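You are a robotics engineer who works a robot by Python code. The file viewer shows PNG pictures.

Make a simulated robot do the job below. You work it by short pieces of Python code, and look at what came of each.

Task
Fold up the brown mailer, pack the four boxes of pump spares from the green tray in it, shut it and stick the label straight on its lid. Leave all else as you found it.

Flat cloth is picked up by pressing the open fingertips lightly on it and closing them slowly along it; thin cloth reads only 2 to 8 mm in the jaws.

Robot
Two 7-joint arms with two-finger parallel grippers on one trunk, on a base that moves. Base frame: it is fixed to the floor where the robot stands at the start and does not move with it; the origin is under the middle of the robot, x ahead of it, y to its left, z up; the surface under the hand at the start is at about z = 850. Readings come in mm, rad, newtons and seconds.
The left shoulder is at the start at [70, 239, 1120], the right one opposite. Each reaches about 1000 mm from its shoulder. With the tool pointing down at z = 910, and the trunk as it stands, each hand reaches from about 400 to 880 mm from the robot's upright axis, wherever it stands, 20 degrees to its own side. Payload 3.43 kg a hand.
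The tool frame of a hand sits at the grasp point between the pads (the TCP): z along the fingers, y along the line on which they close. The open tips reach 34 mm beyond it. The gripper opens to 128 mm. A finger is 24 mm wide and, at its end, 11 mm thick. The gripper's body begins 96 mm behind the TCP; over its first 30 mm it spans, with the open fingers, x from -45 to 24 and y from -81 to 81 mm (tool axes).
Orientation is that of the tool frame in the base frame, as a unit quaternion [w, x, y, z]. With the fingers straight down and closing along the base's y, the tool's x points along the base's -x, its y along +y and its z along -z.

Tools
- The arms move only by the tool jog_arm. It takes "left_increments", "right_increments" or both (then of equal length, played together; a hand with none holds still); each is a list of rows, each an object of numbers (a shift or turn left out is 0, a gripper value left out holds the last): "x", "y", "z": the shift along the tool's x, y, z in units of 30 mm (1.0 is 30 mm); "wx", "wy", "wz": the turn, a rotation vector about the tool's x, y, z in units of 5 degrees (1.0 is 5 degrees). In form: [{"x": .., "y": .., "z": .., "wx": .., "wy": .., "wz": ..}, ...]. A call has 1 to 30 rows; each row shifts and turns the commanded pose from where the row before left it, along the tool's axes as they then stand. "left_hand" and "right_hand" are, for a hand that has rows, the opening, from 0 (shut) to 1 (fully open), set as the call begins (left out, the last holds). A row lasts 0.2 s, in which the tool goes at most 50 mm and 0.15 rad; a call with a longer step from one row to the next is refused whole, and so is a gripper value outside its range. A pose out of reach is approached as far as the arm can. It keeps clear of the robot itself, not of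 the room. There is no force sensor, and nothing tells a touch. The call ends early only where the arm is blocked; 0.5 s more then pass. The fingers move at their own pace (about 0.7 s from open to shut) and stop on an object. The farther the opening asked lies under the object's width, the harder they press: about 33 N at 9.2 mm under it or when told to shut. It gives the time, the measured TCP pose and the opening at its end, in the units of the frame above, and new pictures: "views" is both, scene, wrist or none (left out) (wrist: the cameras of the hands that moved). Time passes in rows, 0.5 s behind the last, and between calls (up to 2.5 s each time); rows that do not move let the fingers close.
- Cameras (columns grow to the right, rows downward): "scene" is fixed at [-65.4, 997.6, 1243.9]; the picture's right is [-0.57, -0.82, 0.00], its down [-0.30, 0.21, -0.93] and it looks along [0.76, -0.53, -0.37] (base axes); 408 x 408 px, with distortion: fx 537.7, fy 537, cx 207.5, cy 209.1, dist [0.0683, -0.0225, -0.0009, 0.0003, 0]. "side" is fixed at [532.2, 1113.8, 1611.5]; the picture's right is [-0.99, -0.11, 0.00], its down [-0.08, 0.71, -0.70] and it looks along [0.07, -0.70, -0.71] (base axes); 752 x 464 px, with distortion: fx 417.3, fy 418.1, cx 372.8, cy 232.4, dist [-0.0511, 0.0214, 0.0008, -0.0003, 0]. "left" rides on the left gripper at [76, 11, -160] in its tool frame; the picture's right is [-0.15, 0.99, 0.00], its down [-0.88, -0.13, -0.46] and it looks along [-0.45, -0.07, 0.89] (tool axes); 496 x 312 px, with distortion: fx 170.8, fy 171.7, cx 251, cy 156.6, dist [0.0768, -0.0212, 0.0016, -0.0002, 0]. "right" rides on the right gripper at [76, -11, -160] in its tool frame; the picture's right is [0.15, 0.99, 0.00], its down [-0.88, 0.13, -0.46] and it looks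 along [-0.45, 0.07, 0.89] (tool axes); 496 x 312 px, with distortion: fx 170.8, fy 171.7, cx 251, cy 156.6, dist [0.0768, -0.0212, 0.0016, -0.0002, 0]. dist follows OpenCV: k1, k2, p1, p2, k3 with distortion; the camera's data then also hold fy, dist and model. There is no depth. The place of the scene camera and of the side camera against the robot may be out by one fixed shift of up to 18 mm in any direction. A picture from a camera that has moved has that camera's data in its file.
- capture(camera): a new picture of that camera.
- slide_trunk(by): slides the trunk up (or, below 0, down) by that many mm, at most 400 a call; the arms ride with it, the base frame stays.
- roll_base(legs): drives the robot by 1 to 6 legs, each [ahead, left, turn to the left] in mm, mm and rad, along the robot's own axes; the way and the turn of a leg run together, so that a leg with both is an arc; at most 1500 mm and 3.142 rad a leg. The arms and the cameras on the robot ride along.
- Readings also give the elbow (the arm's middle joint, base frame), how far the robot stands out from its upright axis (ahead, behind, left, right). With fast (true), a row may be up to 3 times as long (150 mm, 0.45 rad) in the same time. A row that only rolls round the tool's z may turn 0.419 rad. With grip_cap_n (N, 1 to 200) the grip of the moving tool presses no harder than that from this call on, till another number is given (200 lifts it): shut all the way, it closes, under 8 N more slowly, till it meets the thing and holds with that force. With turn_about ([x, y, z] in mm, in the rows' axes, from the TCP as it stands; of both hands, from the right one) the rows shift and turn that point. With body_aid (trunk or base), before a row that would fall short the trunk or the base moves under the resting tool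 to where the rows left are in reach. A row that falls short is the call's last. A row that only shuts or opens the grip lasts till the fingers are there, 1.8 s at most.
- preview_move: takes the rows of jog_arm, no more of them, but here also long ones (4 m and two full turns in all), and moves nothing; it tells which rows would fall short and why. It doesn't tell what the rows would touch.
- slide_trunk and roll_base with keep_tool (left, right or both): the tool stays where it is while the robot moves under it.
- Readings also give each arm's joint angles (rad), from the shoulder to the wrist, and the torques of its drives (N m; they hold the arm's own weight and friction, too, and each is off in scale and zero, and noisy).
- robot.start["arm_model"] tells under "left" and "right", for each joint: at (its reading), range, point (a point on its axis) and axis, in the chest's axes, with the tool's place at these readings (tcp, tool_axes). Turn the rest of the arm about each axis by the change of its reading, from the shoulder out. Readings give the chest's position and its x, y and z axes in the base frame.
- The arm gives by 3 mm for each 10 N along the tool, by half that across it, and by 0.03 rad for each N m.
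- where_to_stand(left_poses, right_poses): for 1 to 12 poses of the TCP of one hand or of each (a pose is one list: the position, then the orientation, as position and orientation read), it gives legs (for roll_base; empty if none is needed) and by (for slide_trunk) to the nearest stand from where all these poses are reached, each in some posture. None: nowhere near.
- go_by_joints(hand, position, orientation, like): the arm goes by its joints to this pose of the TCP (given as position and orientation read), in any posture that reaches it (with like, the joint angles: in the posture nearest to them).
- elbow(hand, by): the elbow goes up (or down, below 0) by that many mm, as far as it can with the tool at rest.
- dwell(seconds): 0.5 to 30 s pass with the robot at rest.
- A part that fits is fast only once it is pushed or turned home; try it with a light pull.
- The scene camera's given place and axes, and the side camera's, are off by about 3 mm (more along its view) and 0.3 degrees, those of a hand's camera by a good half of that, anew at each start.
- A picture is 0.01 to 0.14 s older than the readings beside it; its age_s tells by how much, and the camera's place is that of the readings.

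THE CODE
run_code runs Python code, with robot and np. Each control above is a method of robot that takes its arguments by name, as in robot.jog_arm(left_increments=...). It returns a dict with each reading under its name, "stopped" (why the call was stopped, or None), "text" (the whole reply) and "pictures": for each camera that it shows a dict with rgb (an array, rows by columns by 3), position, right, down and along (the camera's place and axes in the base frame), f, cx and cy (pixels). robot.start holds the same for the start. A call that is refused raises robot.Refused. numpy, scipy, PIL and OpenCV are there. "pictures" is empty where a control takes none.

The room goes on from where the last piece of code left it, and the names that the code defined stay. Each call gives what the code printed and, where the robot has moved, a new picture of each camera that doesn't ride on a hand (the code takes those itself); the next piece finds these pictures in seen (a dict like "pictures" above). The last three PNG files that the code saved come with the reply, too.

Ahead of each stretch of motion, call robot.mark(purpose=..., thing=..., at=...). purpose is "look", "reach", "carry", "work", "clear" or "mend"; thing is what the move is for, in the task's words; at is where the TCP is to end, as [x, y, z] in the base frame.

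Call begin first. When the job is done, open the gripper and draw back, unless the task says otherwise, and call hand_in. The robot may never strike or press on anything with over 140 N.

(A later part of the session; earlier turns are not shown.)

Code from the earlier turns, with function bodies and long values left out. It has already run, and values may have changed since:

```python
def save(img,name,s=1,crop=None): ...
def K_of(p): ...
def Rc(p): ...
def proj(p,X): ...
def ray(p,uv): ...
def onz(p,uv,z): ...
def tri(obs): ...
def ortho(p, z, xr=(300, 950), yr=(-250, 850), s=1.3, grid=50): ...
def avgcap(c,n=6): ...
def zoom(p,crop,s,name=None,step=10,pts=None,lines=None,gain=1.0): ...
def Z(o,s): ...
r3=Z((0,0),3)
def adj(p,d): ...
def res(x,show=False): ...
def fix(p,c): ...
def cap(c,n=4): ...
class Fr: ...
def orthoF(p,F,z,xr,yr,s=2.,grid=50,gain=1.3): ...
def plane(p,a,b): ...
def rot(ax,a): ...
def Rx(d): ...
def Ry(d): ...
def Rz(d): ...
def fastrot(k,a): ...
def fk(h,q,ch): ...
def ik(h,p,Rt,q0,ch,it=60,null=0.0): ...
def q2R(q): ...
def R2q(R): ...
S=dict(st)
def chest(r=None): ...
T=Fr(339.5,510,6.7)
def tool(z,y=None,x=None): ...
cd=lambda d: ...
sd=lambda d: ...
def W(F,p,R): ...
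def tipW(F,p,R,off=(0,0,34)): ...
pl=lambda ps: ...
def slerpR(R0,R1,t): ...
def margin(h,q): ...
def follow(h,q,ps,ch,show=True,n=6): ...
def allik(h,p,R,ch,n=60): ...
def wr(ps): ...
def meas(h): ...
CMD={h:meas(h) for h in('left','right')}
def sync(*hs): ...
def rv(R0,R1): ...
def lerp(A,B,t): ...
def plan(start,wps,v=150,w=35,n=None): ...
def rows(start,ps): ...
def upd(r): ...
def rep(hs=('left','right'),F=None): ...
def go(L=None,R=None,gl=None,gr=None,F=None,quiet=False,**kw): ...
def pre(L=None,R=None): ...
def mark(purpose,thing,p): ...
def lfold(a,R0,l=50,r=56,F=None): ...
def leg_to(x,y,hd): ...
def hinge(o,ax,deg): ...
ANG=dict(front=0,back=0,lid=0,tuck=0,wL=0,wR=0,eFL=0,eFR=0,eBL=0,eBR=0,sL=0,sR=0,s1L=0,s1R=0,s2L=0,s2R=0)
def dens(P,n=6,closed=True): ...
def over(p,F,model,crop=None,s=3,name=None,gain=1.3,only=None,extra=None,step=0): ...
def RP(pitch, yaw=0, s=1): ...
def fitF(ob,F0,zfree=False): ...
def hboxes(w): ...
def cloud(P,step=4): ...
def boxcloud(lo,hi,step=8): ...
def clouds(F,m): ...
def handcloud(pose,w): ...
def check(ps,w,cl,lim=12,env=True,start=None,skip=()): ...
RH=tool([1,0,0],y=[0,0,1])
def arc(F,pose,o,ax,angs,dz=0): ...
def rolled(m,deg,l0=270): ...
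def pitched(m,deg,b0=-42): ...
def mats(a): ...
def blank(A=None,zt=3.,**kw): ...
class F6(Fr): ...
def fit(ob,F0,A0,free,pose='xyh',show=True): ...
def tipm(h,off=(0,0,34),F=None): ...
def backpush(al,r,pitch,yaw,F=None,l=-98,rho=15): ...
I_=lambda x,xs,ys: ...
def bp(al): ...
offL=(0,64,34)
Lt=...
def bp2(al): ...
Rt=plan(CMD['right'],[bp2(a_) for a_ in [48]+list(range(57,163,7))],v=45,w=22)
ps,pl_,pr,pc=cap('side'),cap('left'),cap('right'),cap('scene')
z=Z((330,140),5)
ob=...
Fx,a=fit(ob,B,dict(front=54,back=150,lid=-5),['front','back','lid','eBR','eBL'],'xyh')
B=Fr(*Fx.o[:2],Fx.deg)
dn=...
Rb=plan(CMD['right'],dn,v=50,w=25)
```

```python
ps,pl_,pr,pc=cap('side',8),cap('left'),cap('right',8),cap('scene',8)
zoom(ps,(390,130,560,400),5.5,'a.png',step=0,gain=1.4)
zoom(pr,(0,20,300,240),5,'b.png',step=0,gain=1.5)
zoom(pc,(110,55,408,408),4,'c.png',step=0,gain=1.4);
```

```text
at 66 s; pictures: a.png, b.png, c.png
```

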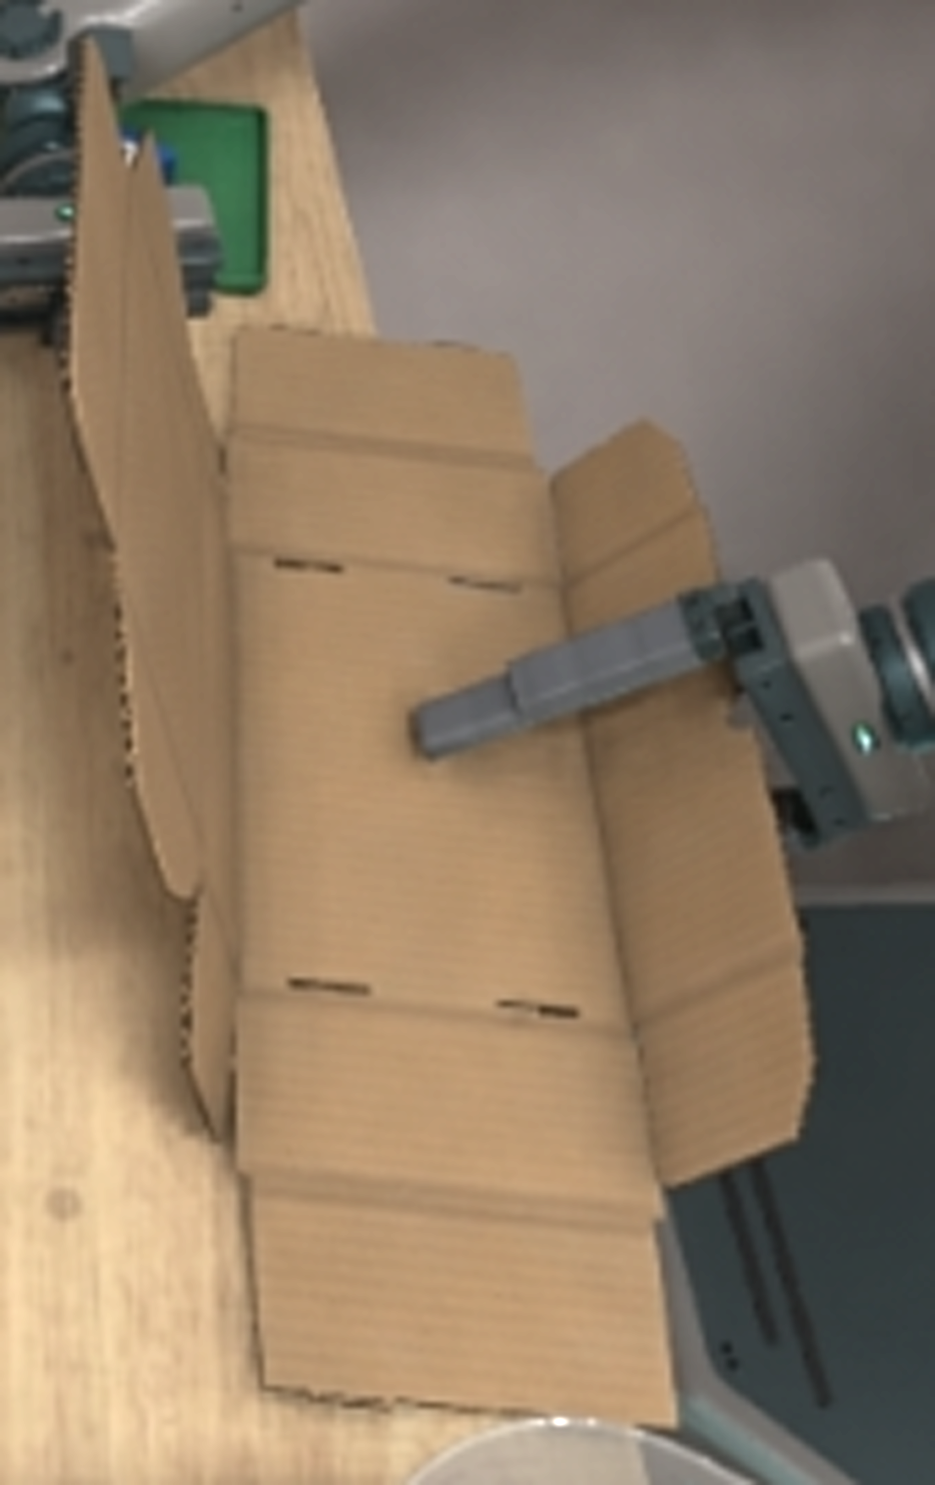

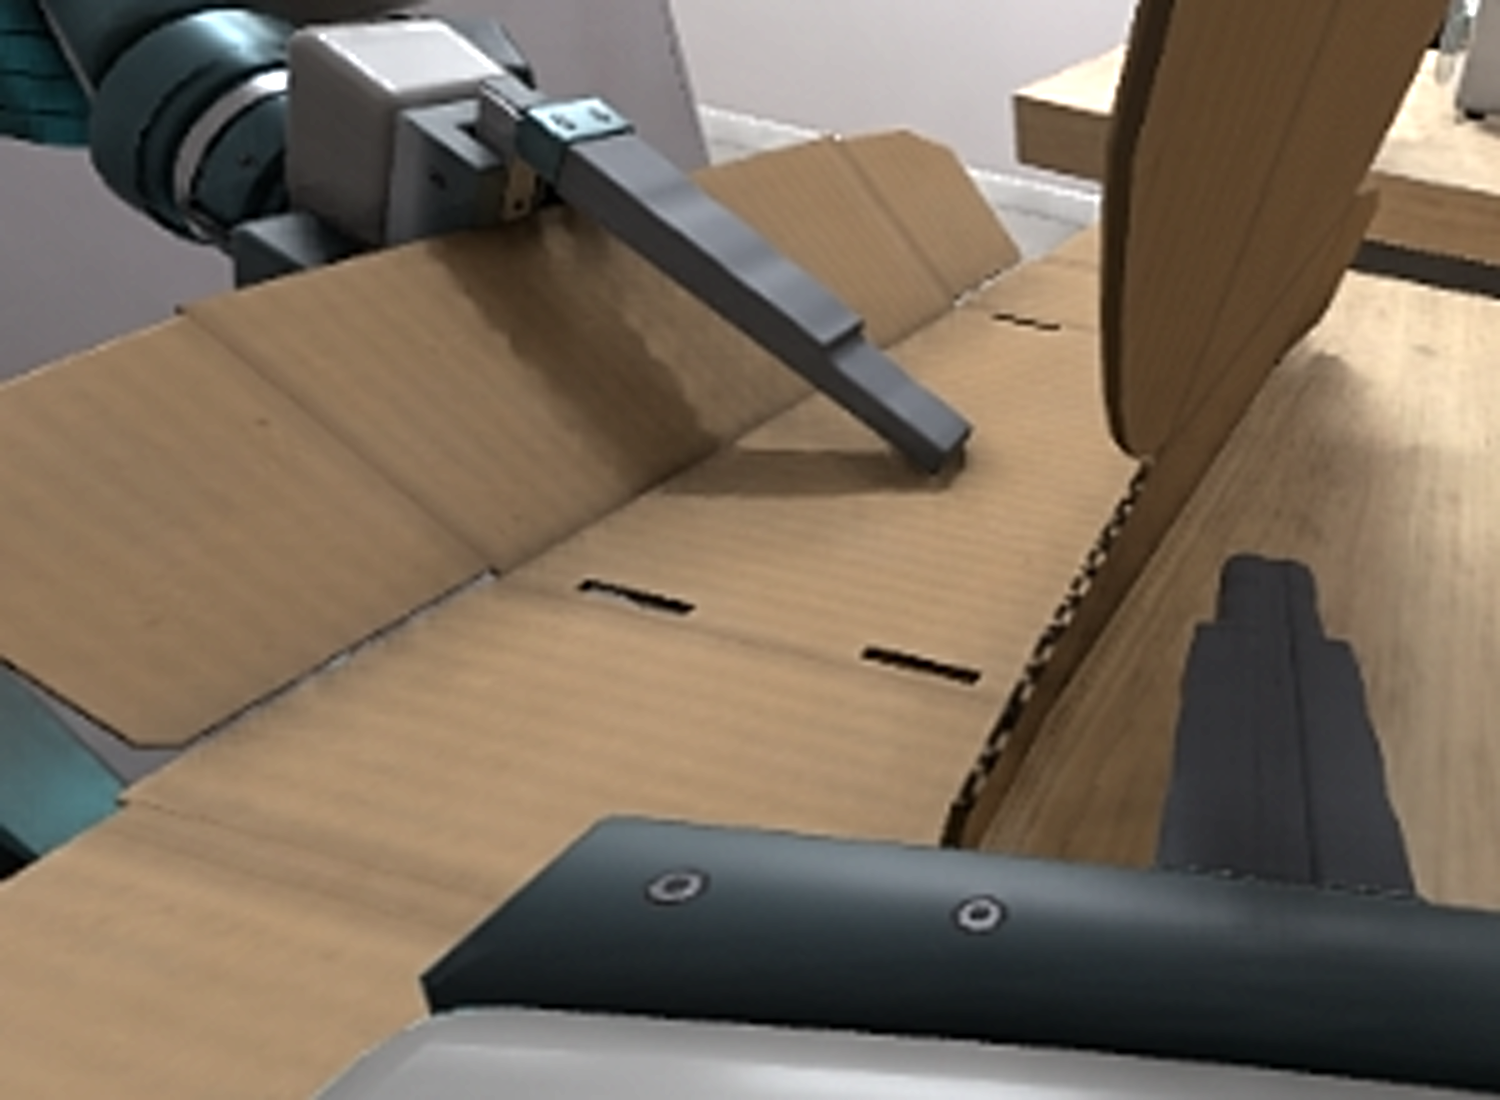

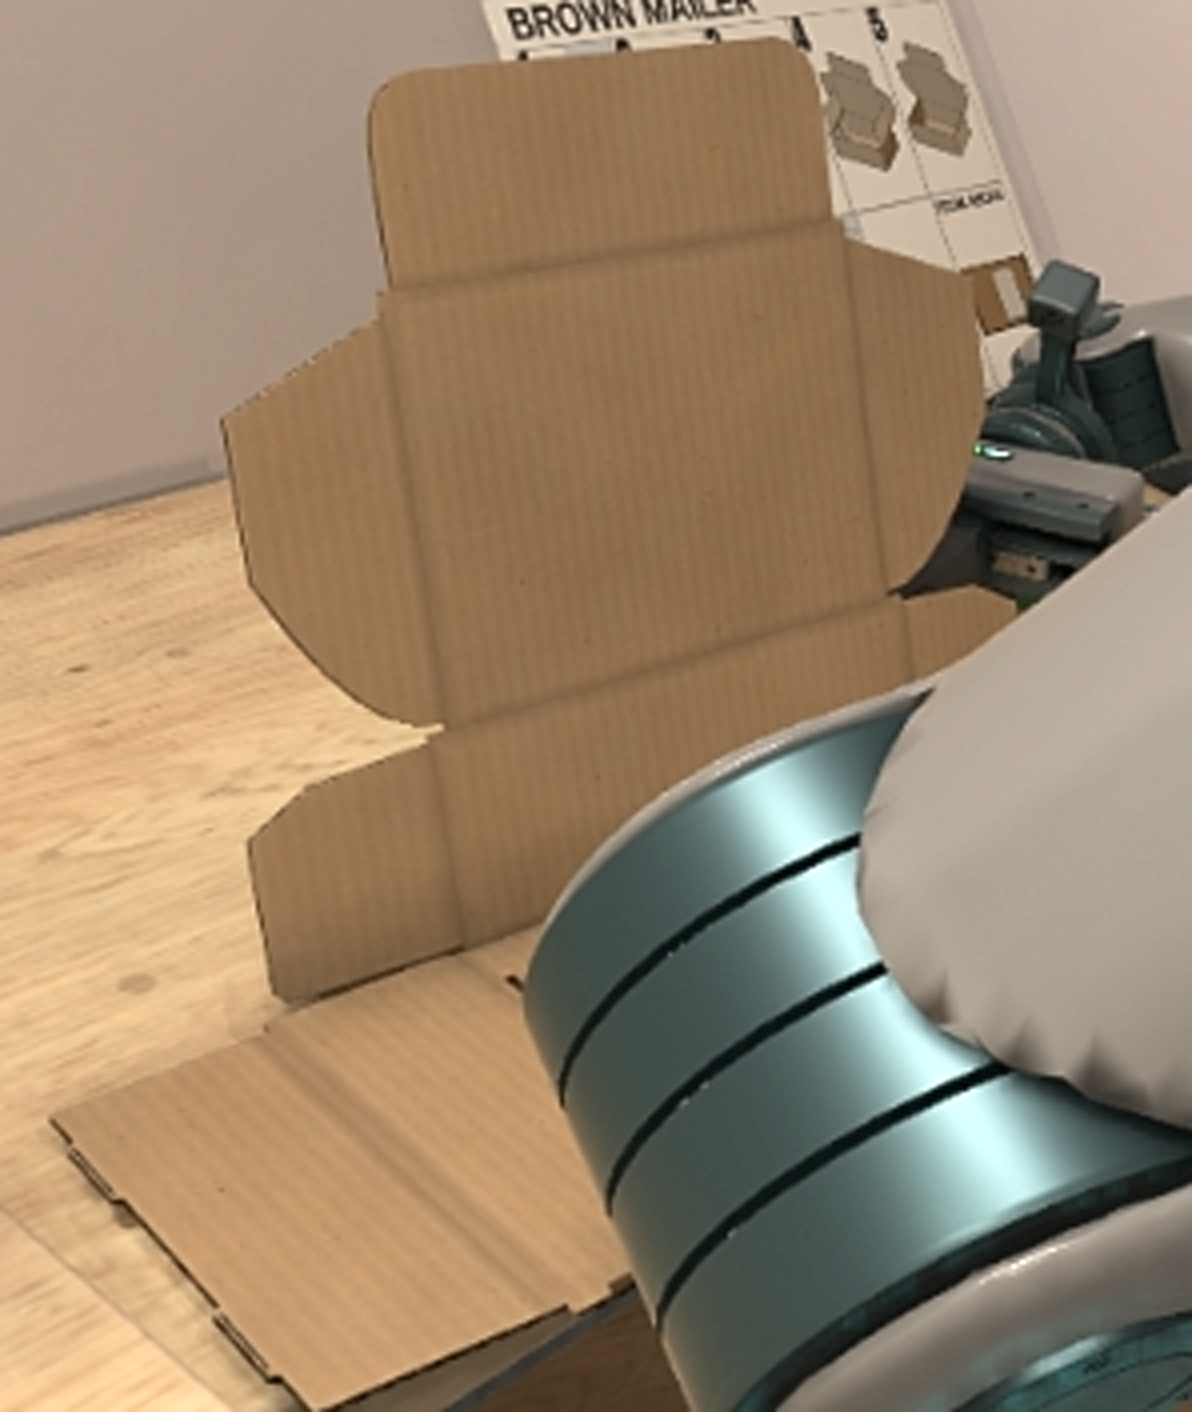

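```python
z=Z((390,130),5.5); zr=Z((0,20),5); zc=Z((110,55),4)
ob=[(ps,z(265,1385),'s2L',(71,278)),(ps,z(677,1427),'s2L',(-71,278)),(ps,z(237,330),'s2R',(71,-278)),(ps,z(512,354),'s2R',(-71,-278)),(ps,z(330,985),'base',(39.5,113)),(ps,z(538,1008),'base',(-39.5,113)),(ps,z(308,566),'base',(39.5,-114)),(ps,z(486,585),'base',(-39.5,-114)),
(ps,z(668,1190),'front',(-80,189)),(ps,z(798,1136),'front',(-135,189)),(ps,z(645,420),'front',(-135,-189)),(ps,z(150,135),'wR',(271,-177)),(ps,z(218,1138),'eBL',(80,189)),
(pr,zr(635,596),'base',(-39.5,-113)),(pr,zr(920,666),'base',(39.5,-113)),(pr,zr(497,573),'base',(-77,-118)),(pr,zr(180,308),'front',(-152,-116.5)),(pr,zr(120,800),'base',(-76.5,-198)),(pr,zr(1026,322),'base',(-39.5,113)),(pr,zr(1145,458),'back',(153,-114)),(pr,zr(950,840),'eBR',(148,-160)),(pr,zr(830,137),'front',(-152,116.5)),
(pc,zc(50,1118),'s2L',(71,278)),(pc,zc(222,422),'lid',(271,177)),(pc,zc(250,582),'lid',(218,177)),(pc,zc(378,293),'lid',(302,111)),(pc,zc(840,220),'lid',(302,-111)),(pc,zc(970,275),'wR',(271,-177)),(pc,zc(442,733),'back',(153.5,112)),(pc,zc(893,594),'back',(153.5,-112)),(pc,zc(248,840),'eBL',(135,189)),(pc,zc(273,995),'eBL',(82,189))]
Fx,a=fit(ob,B,dict(front=54,back=74),['front','back','lid','eBR','eBL','wR'],'xyhzpr'); A=a
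print(tipm('left',offL,Fx),tipm('left',offL,T))
check([meas('left')],128,clouds(Fx,blank(a)),lim=10)
over(ps,Fx,blank(a),(390,130,560,400),5.5,'a.png');over(pr,Fx,blank(a),(0,20,300,240),5,'b.png');
```

```text
F6(T [ 33.2 -21.3   1.3], yaw -5.39, pitch 3.60, roll -0.70) {'front': 52.2, 'back': 70.9, 'lid': -0.7, 'eBR': 16.2, 'eBL': -5.8, 'wR': 3.0} res [ 1.4  0.6  1.4  1.8  0.5  0.9  0.9  1.5  1.2  0.7  0.7  0.9  2.   0.3
  0.8  1.8  1.4  3.   0.5  1.8 54.7  1.2  1.2  0.9  0.3  0.6  1.2  2.1
  0.5  1.9  0.   0.2]
[ -9.1 -17.5   3.8] [ 22.2 -37.8   4.3]
close: {'tip+/table': (4.8, 0), 'tip+/base': (0.9, 0), 'rail/front': (3.2, 0)}
at 66 s; pictures: a.png, b.png
```

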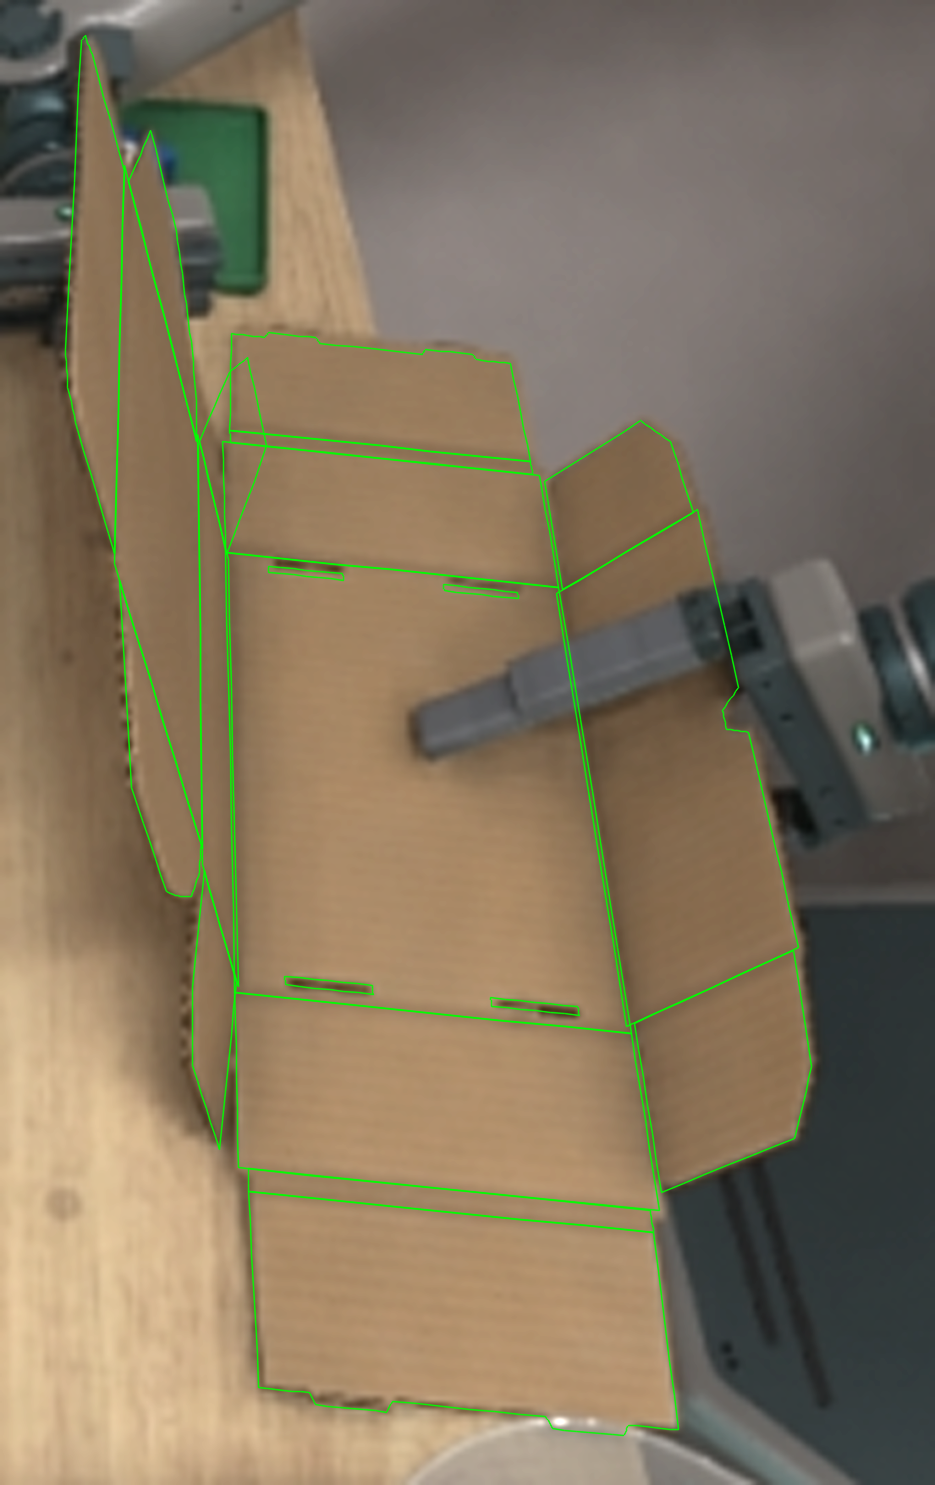

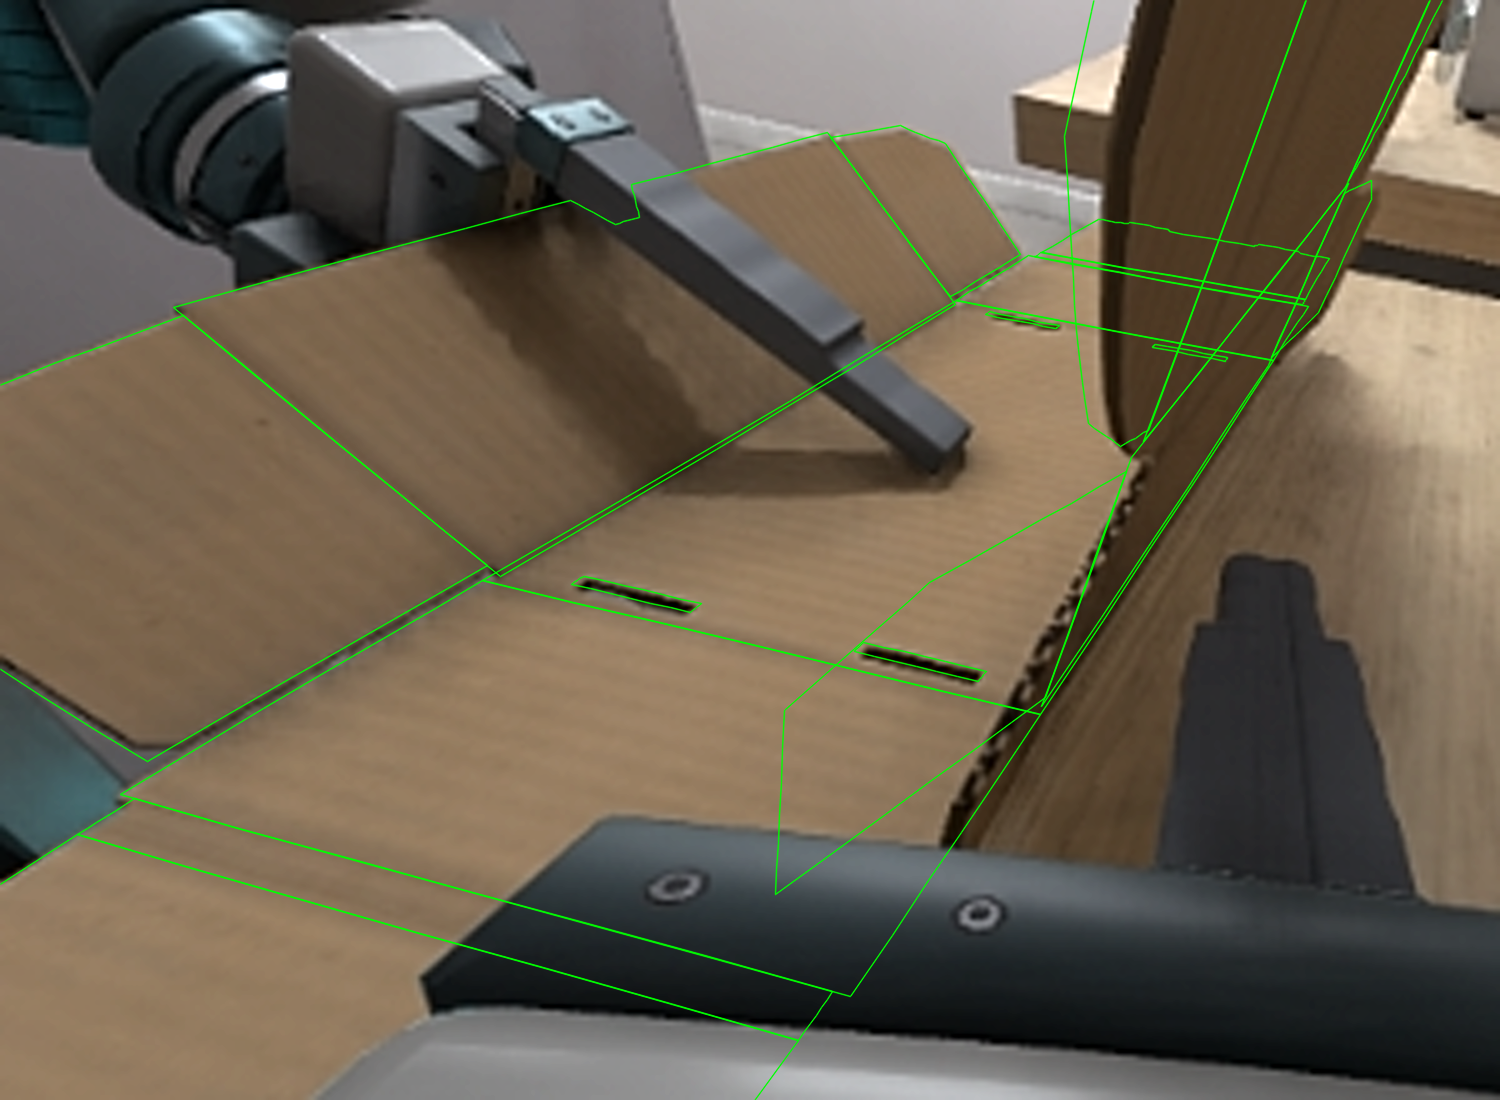

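```python
B=Fr(*Fx.o[:2],Fx.deg)
A=dict(ANG,front=54,back=71,eBL=-6)
def pinL(a_,F,l=52,r=56,dz=0,db=0): return W(F,np.array([-76.5+db,l,1.5+dz])+Ry(a_)@[-r,0,0],Ry(a_)@RH)
p0=CMD['left']
Lt=plan(p0,[((p0[0]+B.R@[-6,3,24],p0[1]),dict(v=60,r=12)),pinL(54,B,dz=-1.5,db=1)],v=85,w=22)
check(Lt[1:],128,clouds(B,blank(A)),lim=15)
if pre(Lt):
    mark('reach','front wall of the brown mailer',Lt[-1]); go(Lt,F=B)
    ps,pl_,pr=cap('side'),cap('left'),cap('right')
    over(ps,B,blank(A),(390,130,600,400),5,'a.png');over(pr,B,blank(A),name='b.png');over(pl_,B,blank(A),name='c.png');
```

```text
close: {'tip+/base': (12.2, 0.5), 'rail/front': (12.4, 0.5)}
preview: every row is in reach
t 67.8 rows 9
left tcp [-108.2   52.6   45.8] dev [0.2 0.6 0.5] [-0.2 -0.3  0.3] grip 128.2 q [ 0.88  0.76 -1.82  2.38  0.06 -1.54  0.12] elbow [-178.  388.  291.]
at 68 s; pictures: scene, side, a.png, b.png, c.png
```

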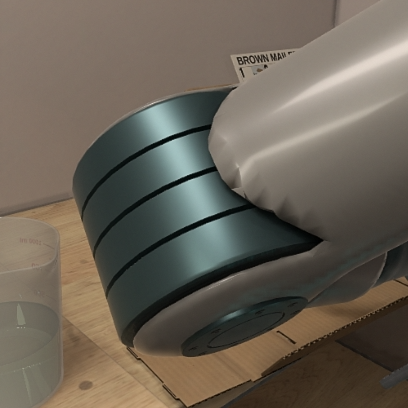

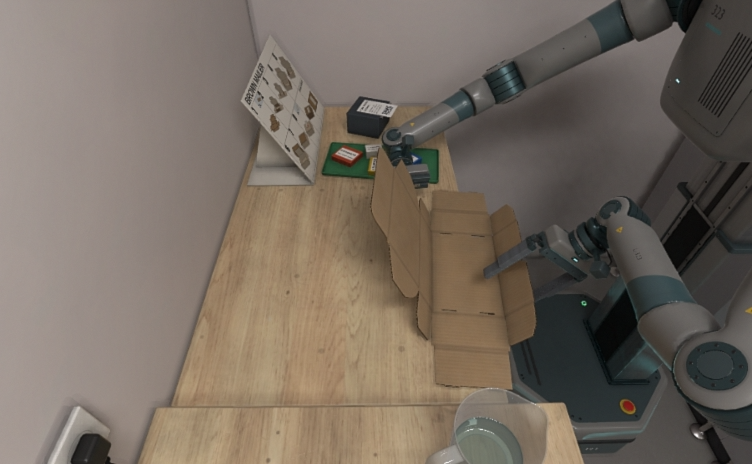

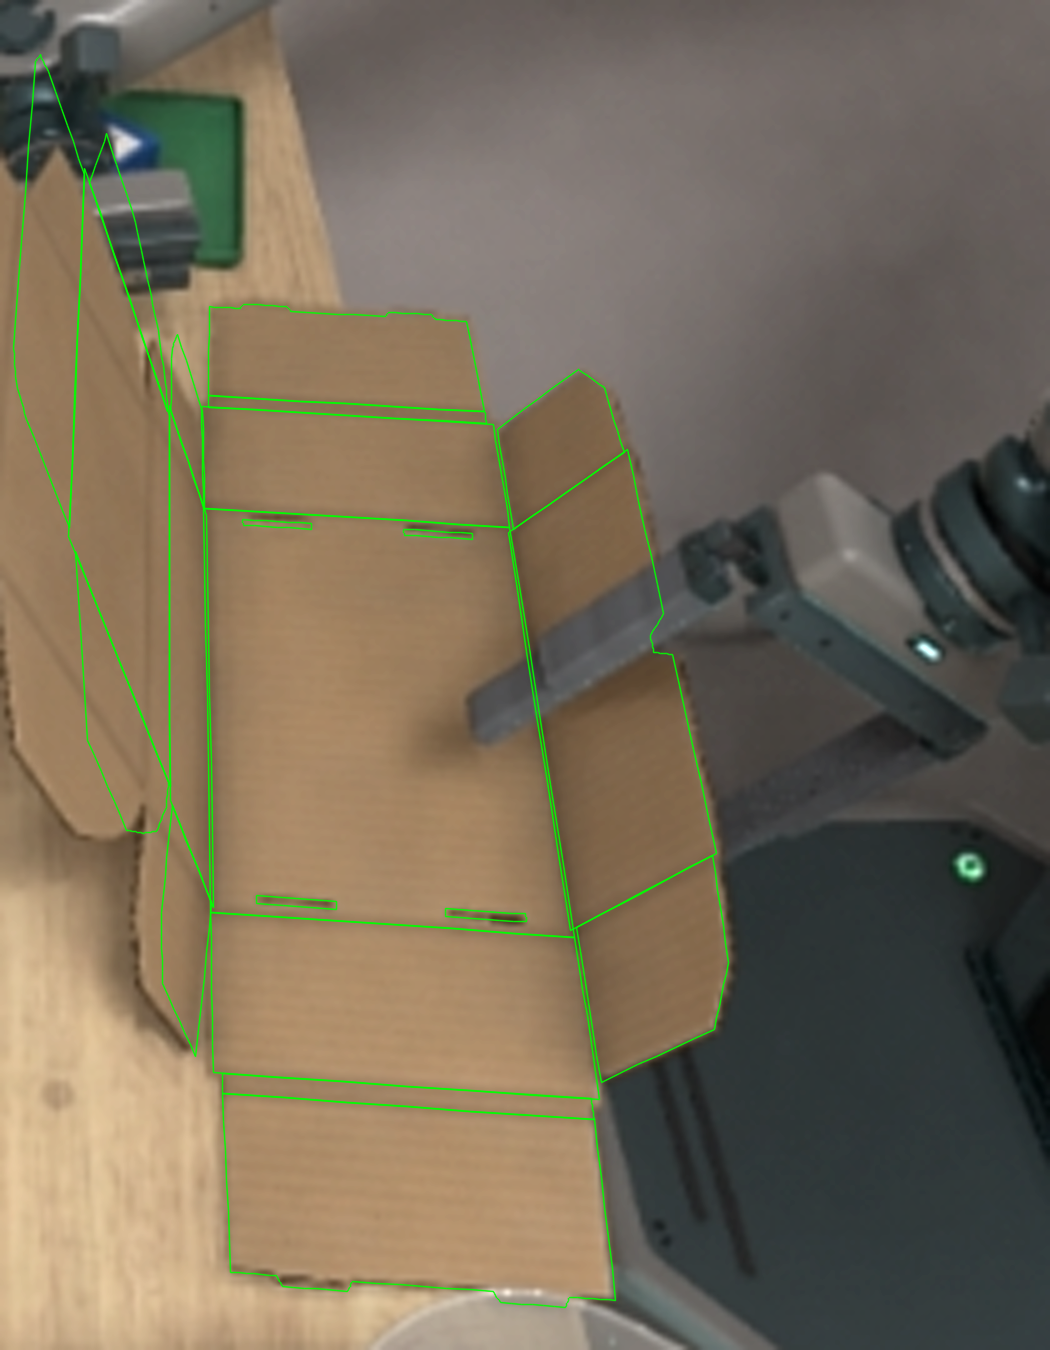

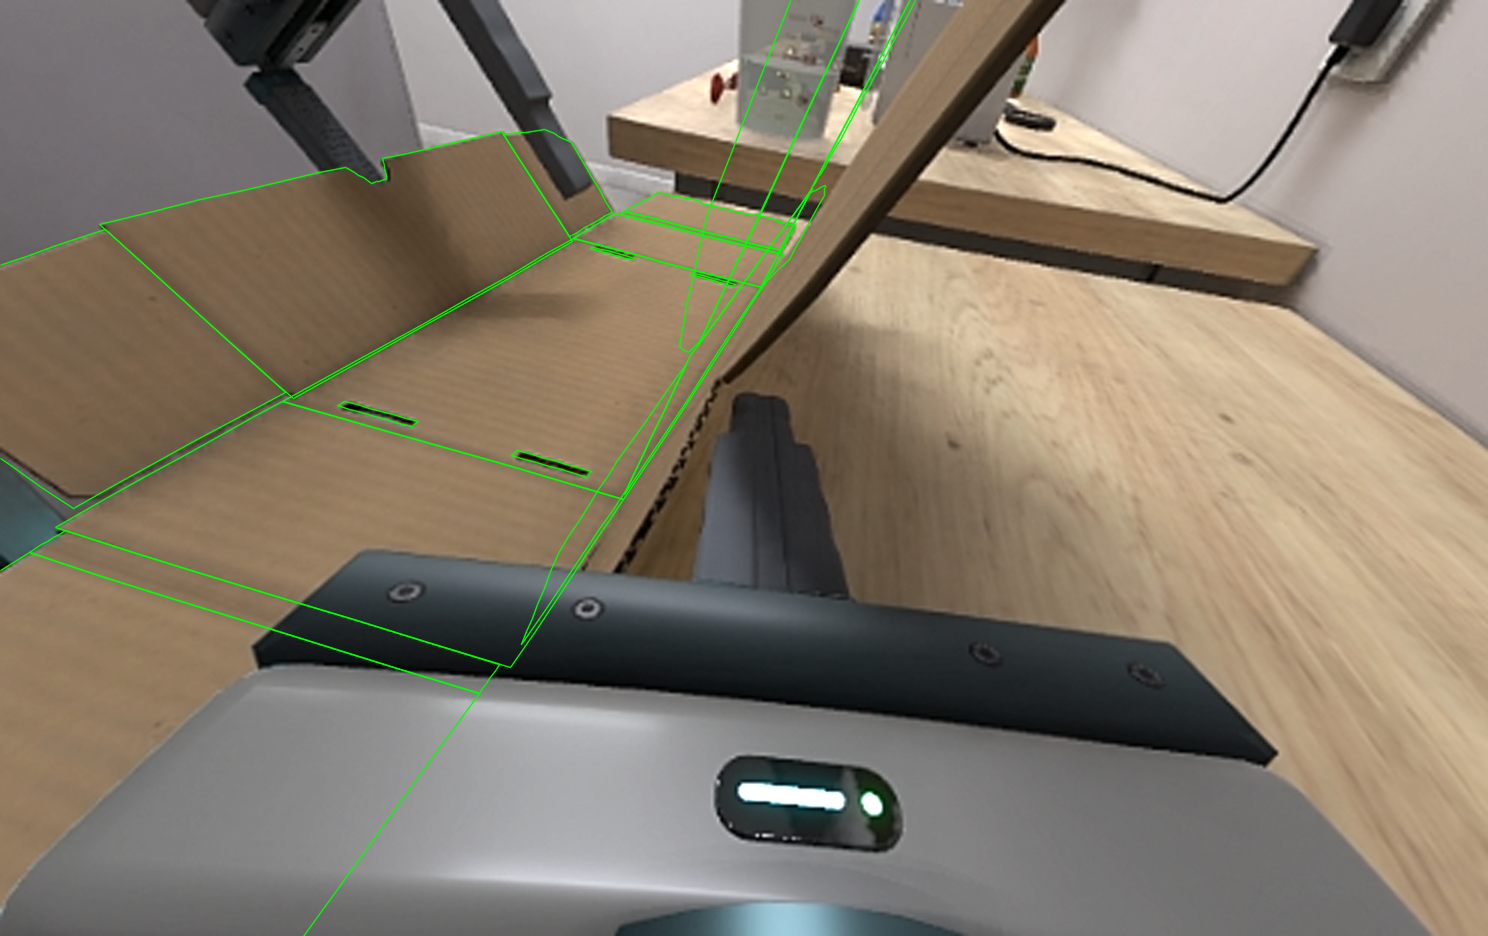

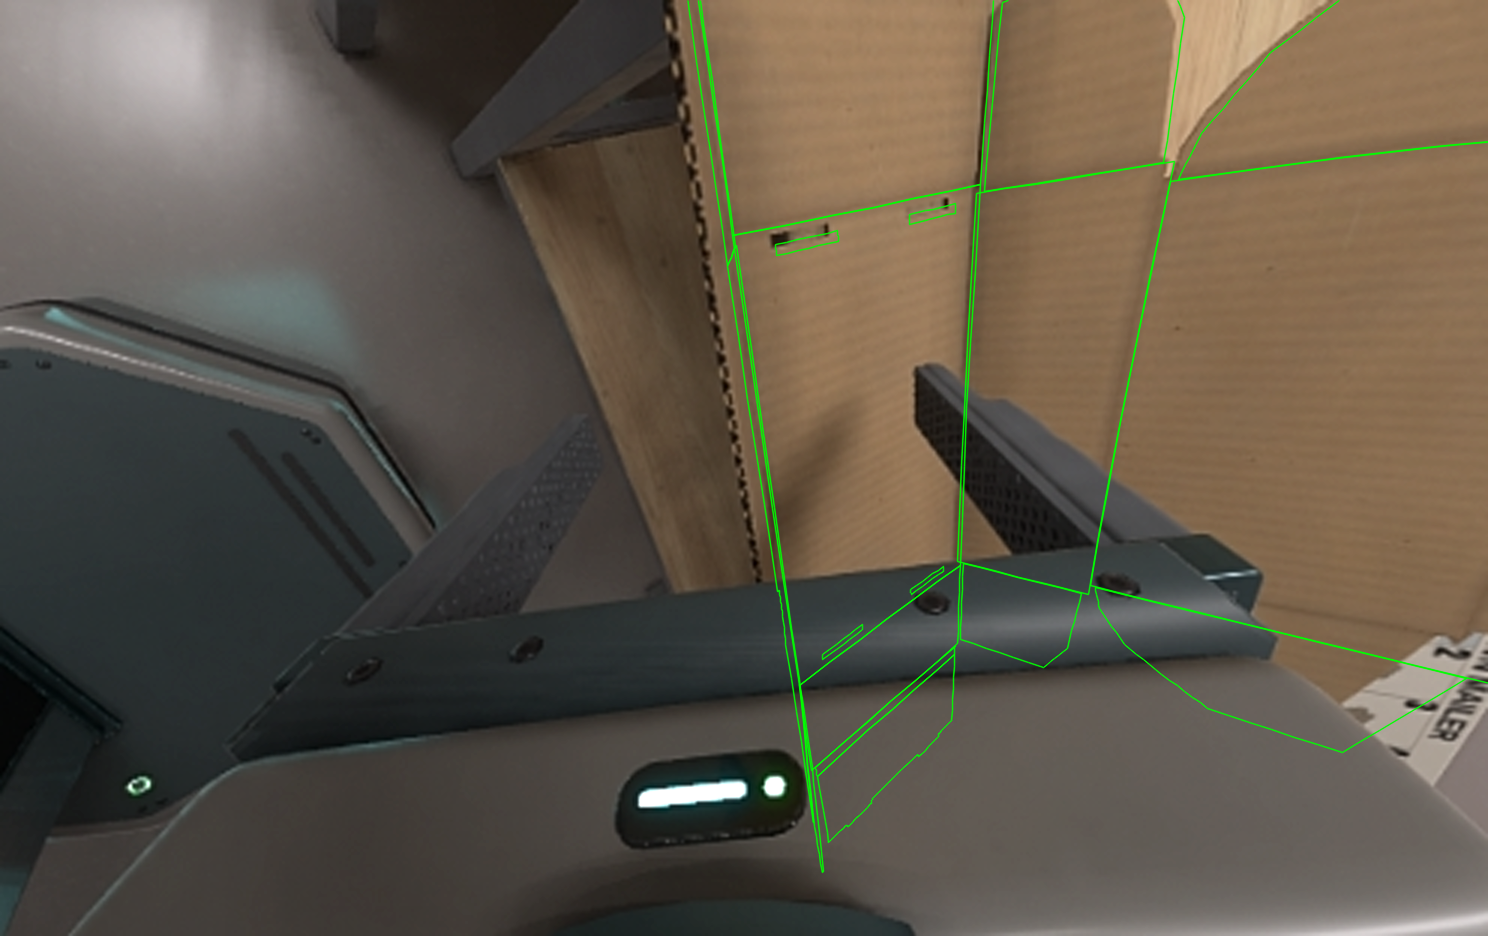

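```python
go([CMD['left']],gl=0,F=B,quiet=True)
if S['left_grip_width']>5: go([CMD['left']],gl=0,F=B,quiet=True)
print(S['left_grip_width'])
B2=Fr(*T.w([39,-25,0])[:2],6.7)
GL=(B.l(CMD['left'][0]),B.R.T@CMD['left'][1])
def Lhold(F,a_):
    o=np.array([-76.5,0,1.5]); Q=Ry(a_-54); return W(F,o+Q@(GL[0]-o),Q@GL[1])
Lt=plan(CMD['left'],[Lhold(B2,68)],v=40,w=14)
Rt=plan(CMD['right'],[tipW(B2,[128,-160,32],RP(20,6))],v=60,w=14)
if pre(Lt,Rt):
    mark('work','brown mailer',Lt[-1]); go(Lt,Rt,F=B2); B=B2
    A=dict(ANG,front=68,back=61,eBL=-6)
    ps,pl_,pr=cap('side'),cap('left'),cap('right')
    over(ps,B,blank(A),(350,130,600,400),5,'a.png');over(pr,B,blank(A),name='b.png');over(pl_,B,blank(A),name='c.png');
```

```text
2.5
preview: every row is in reach
t 71.4 rows 7
left tcp [-96.6  52.5  52.6] dev [0.3 0.5 0.9] [ 0.1 -0.4  0.2] grip 2.5 q [ 0.97  0.7  -1.7   2.31  0.49 -1.57  0.11] elbow [-144.  363.  305.]
right tcp [ 129.7 -190.4   44.6] dev [-1.6  1.4  1. ] [-0.  -0.1  0.1] grip 0.0 q [ 0.86  0.4  -1.08  0.79 -0.86  1.26 -1.83] elbow [-117. -506.  256.]
at 71 s; pictures: scene, side, a.png, b.png, c.png
```

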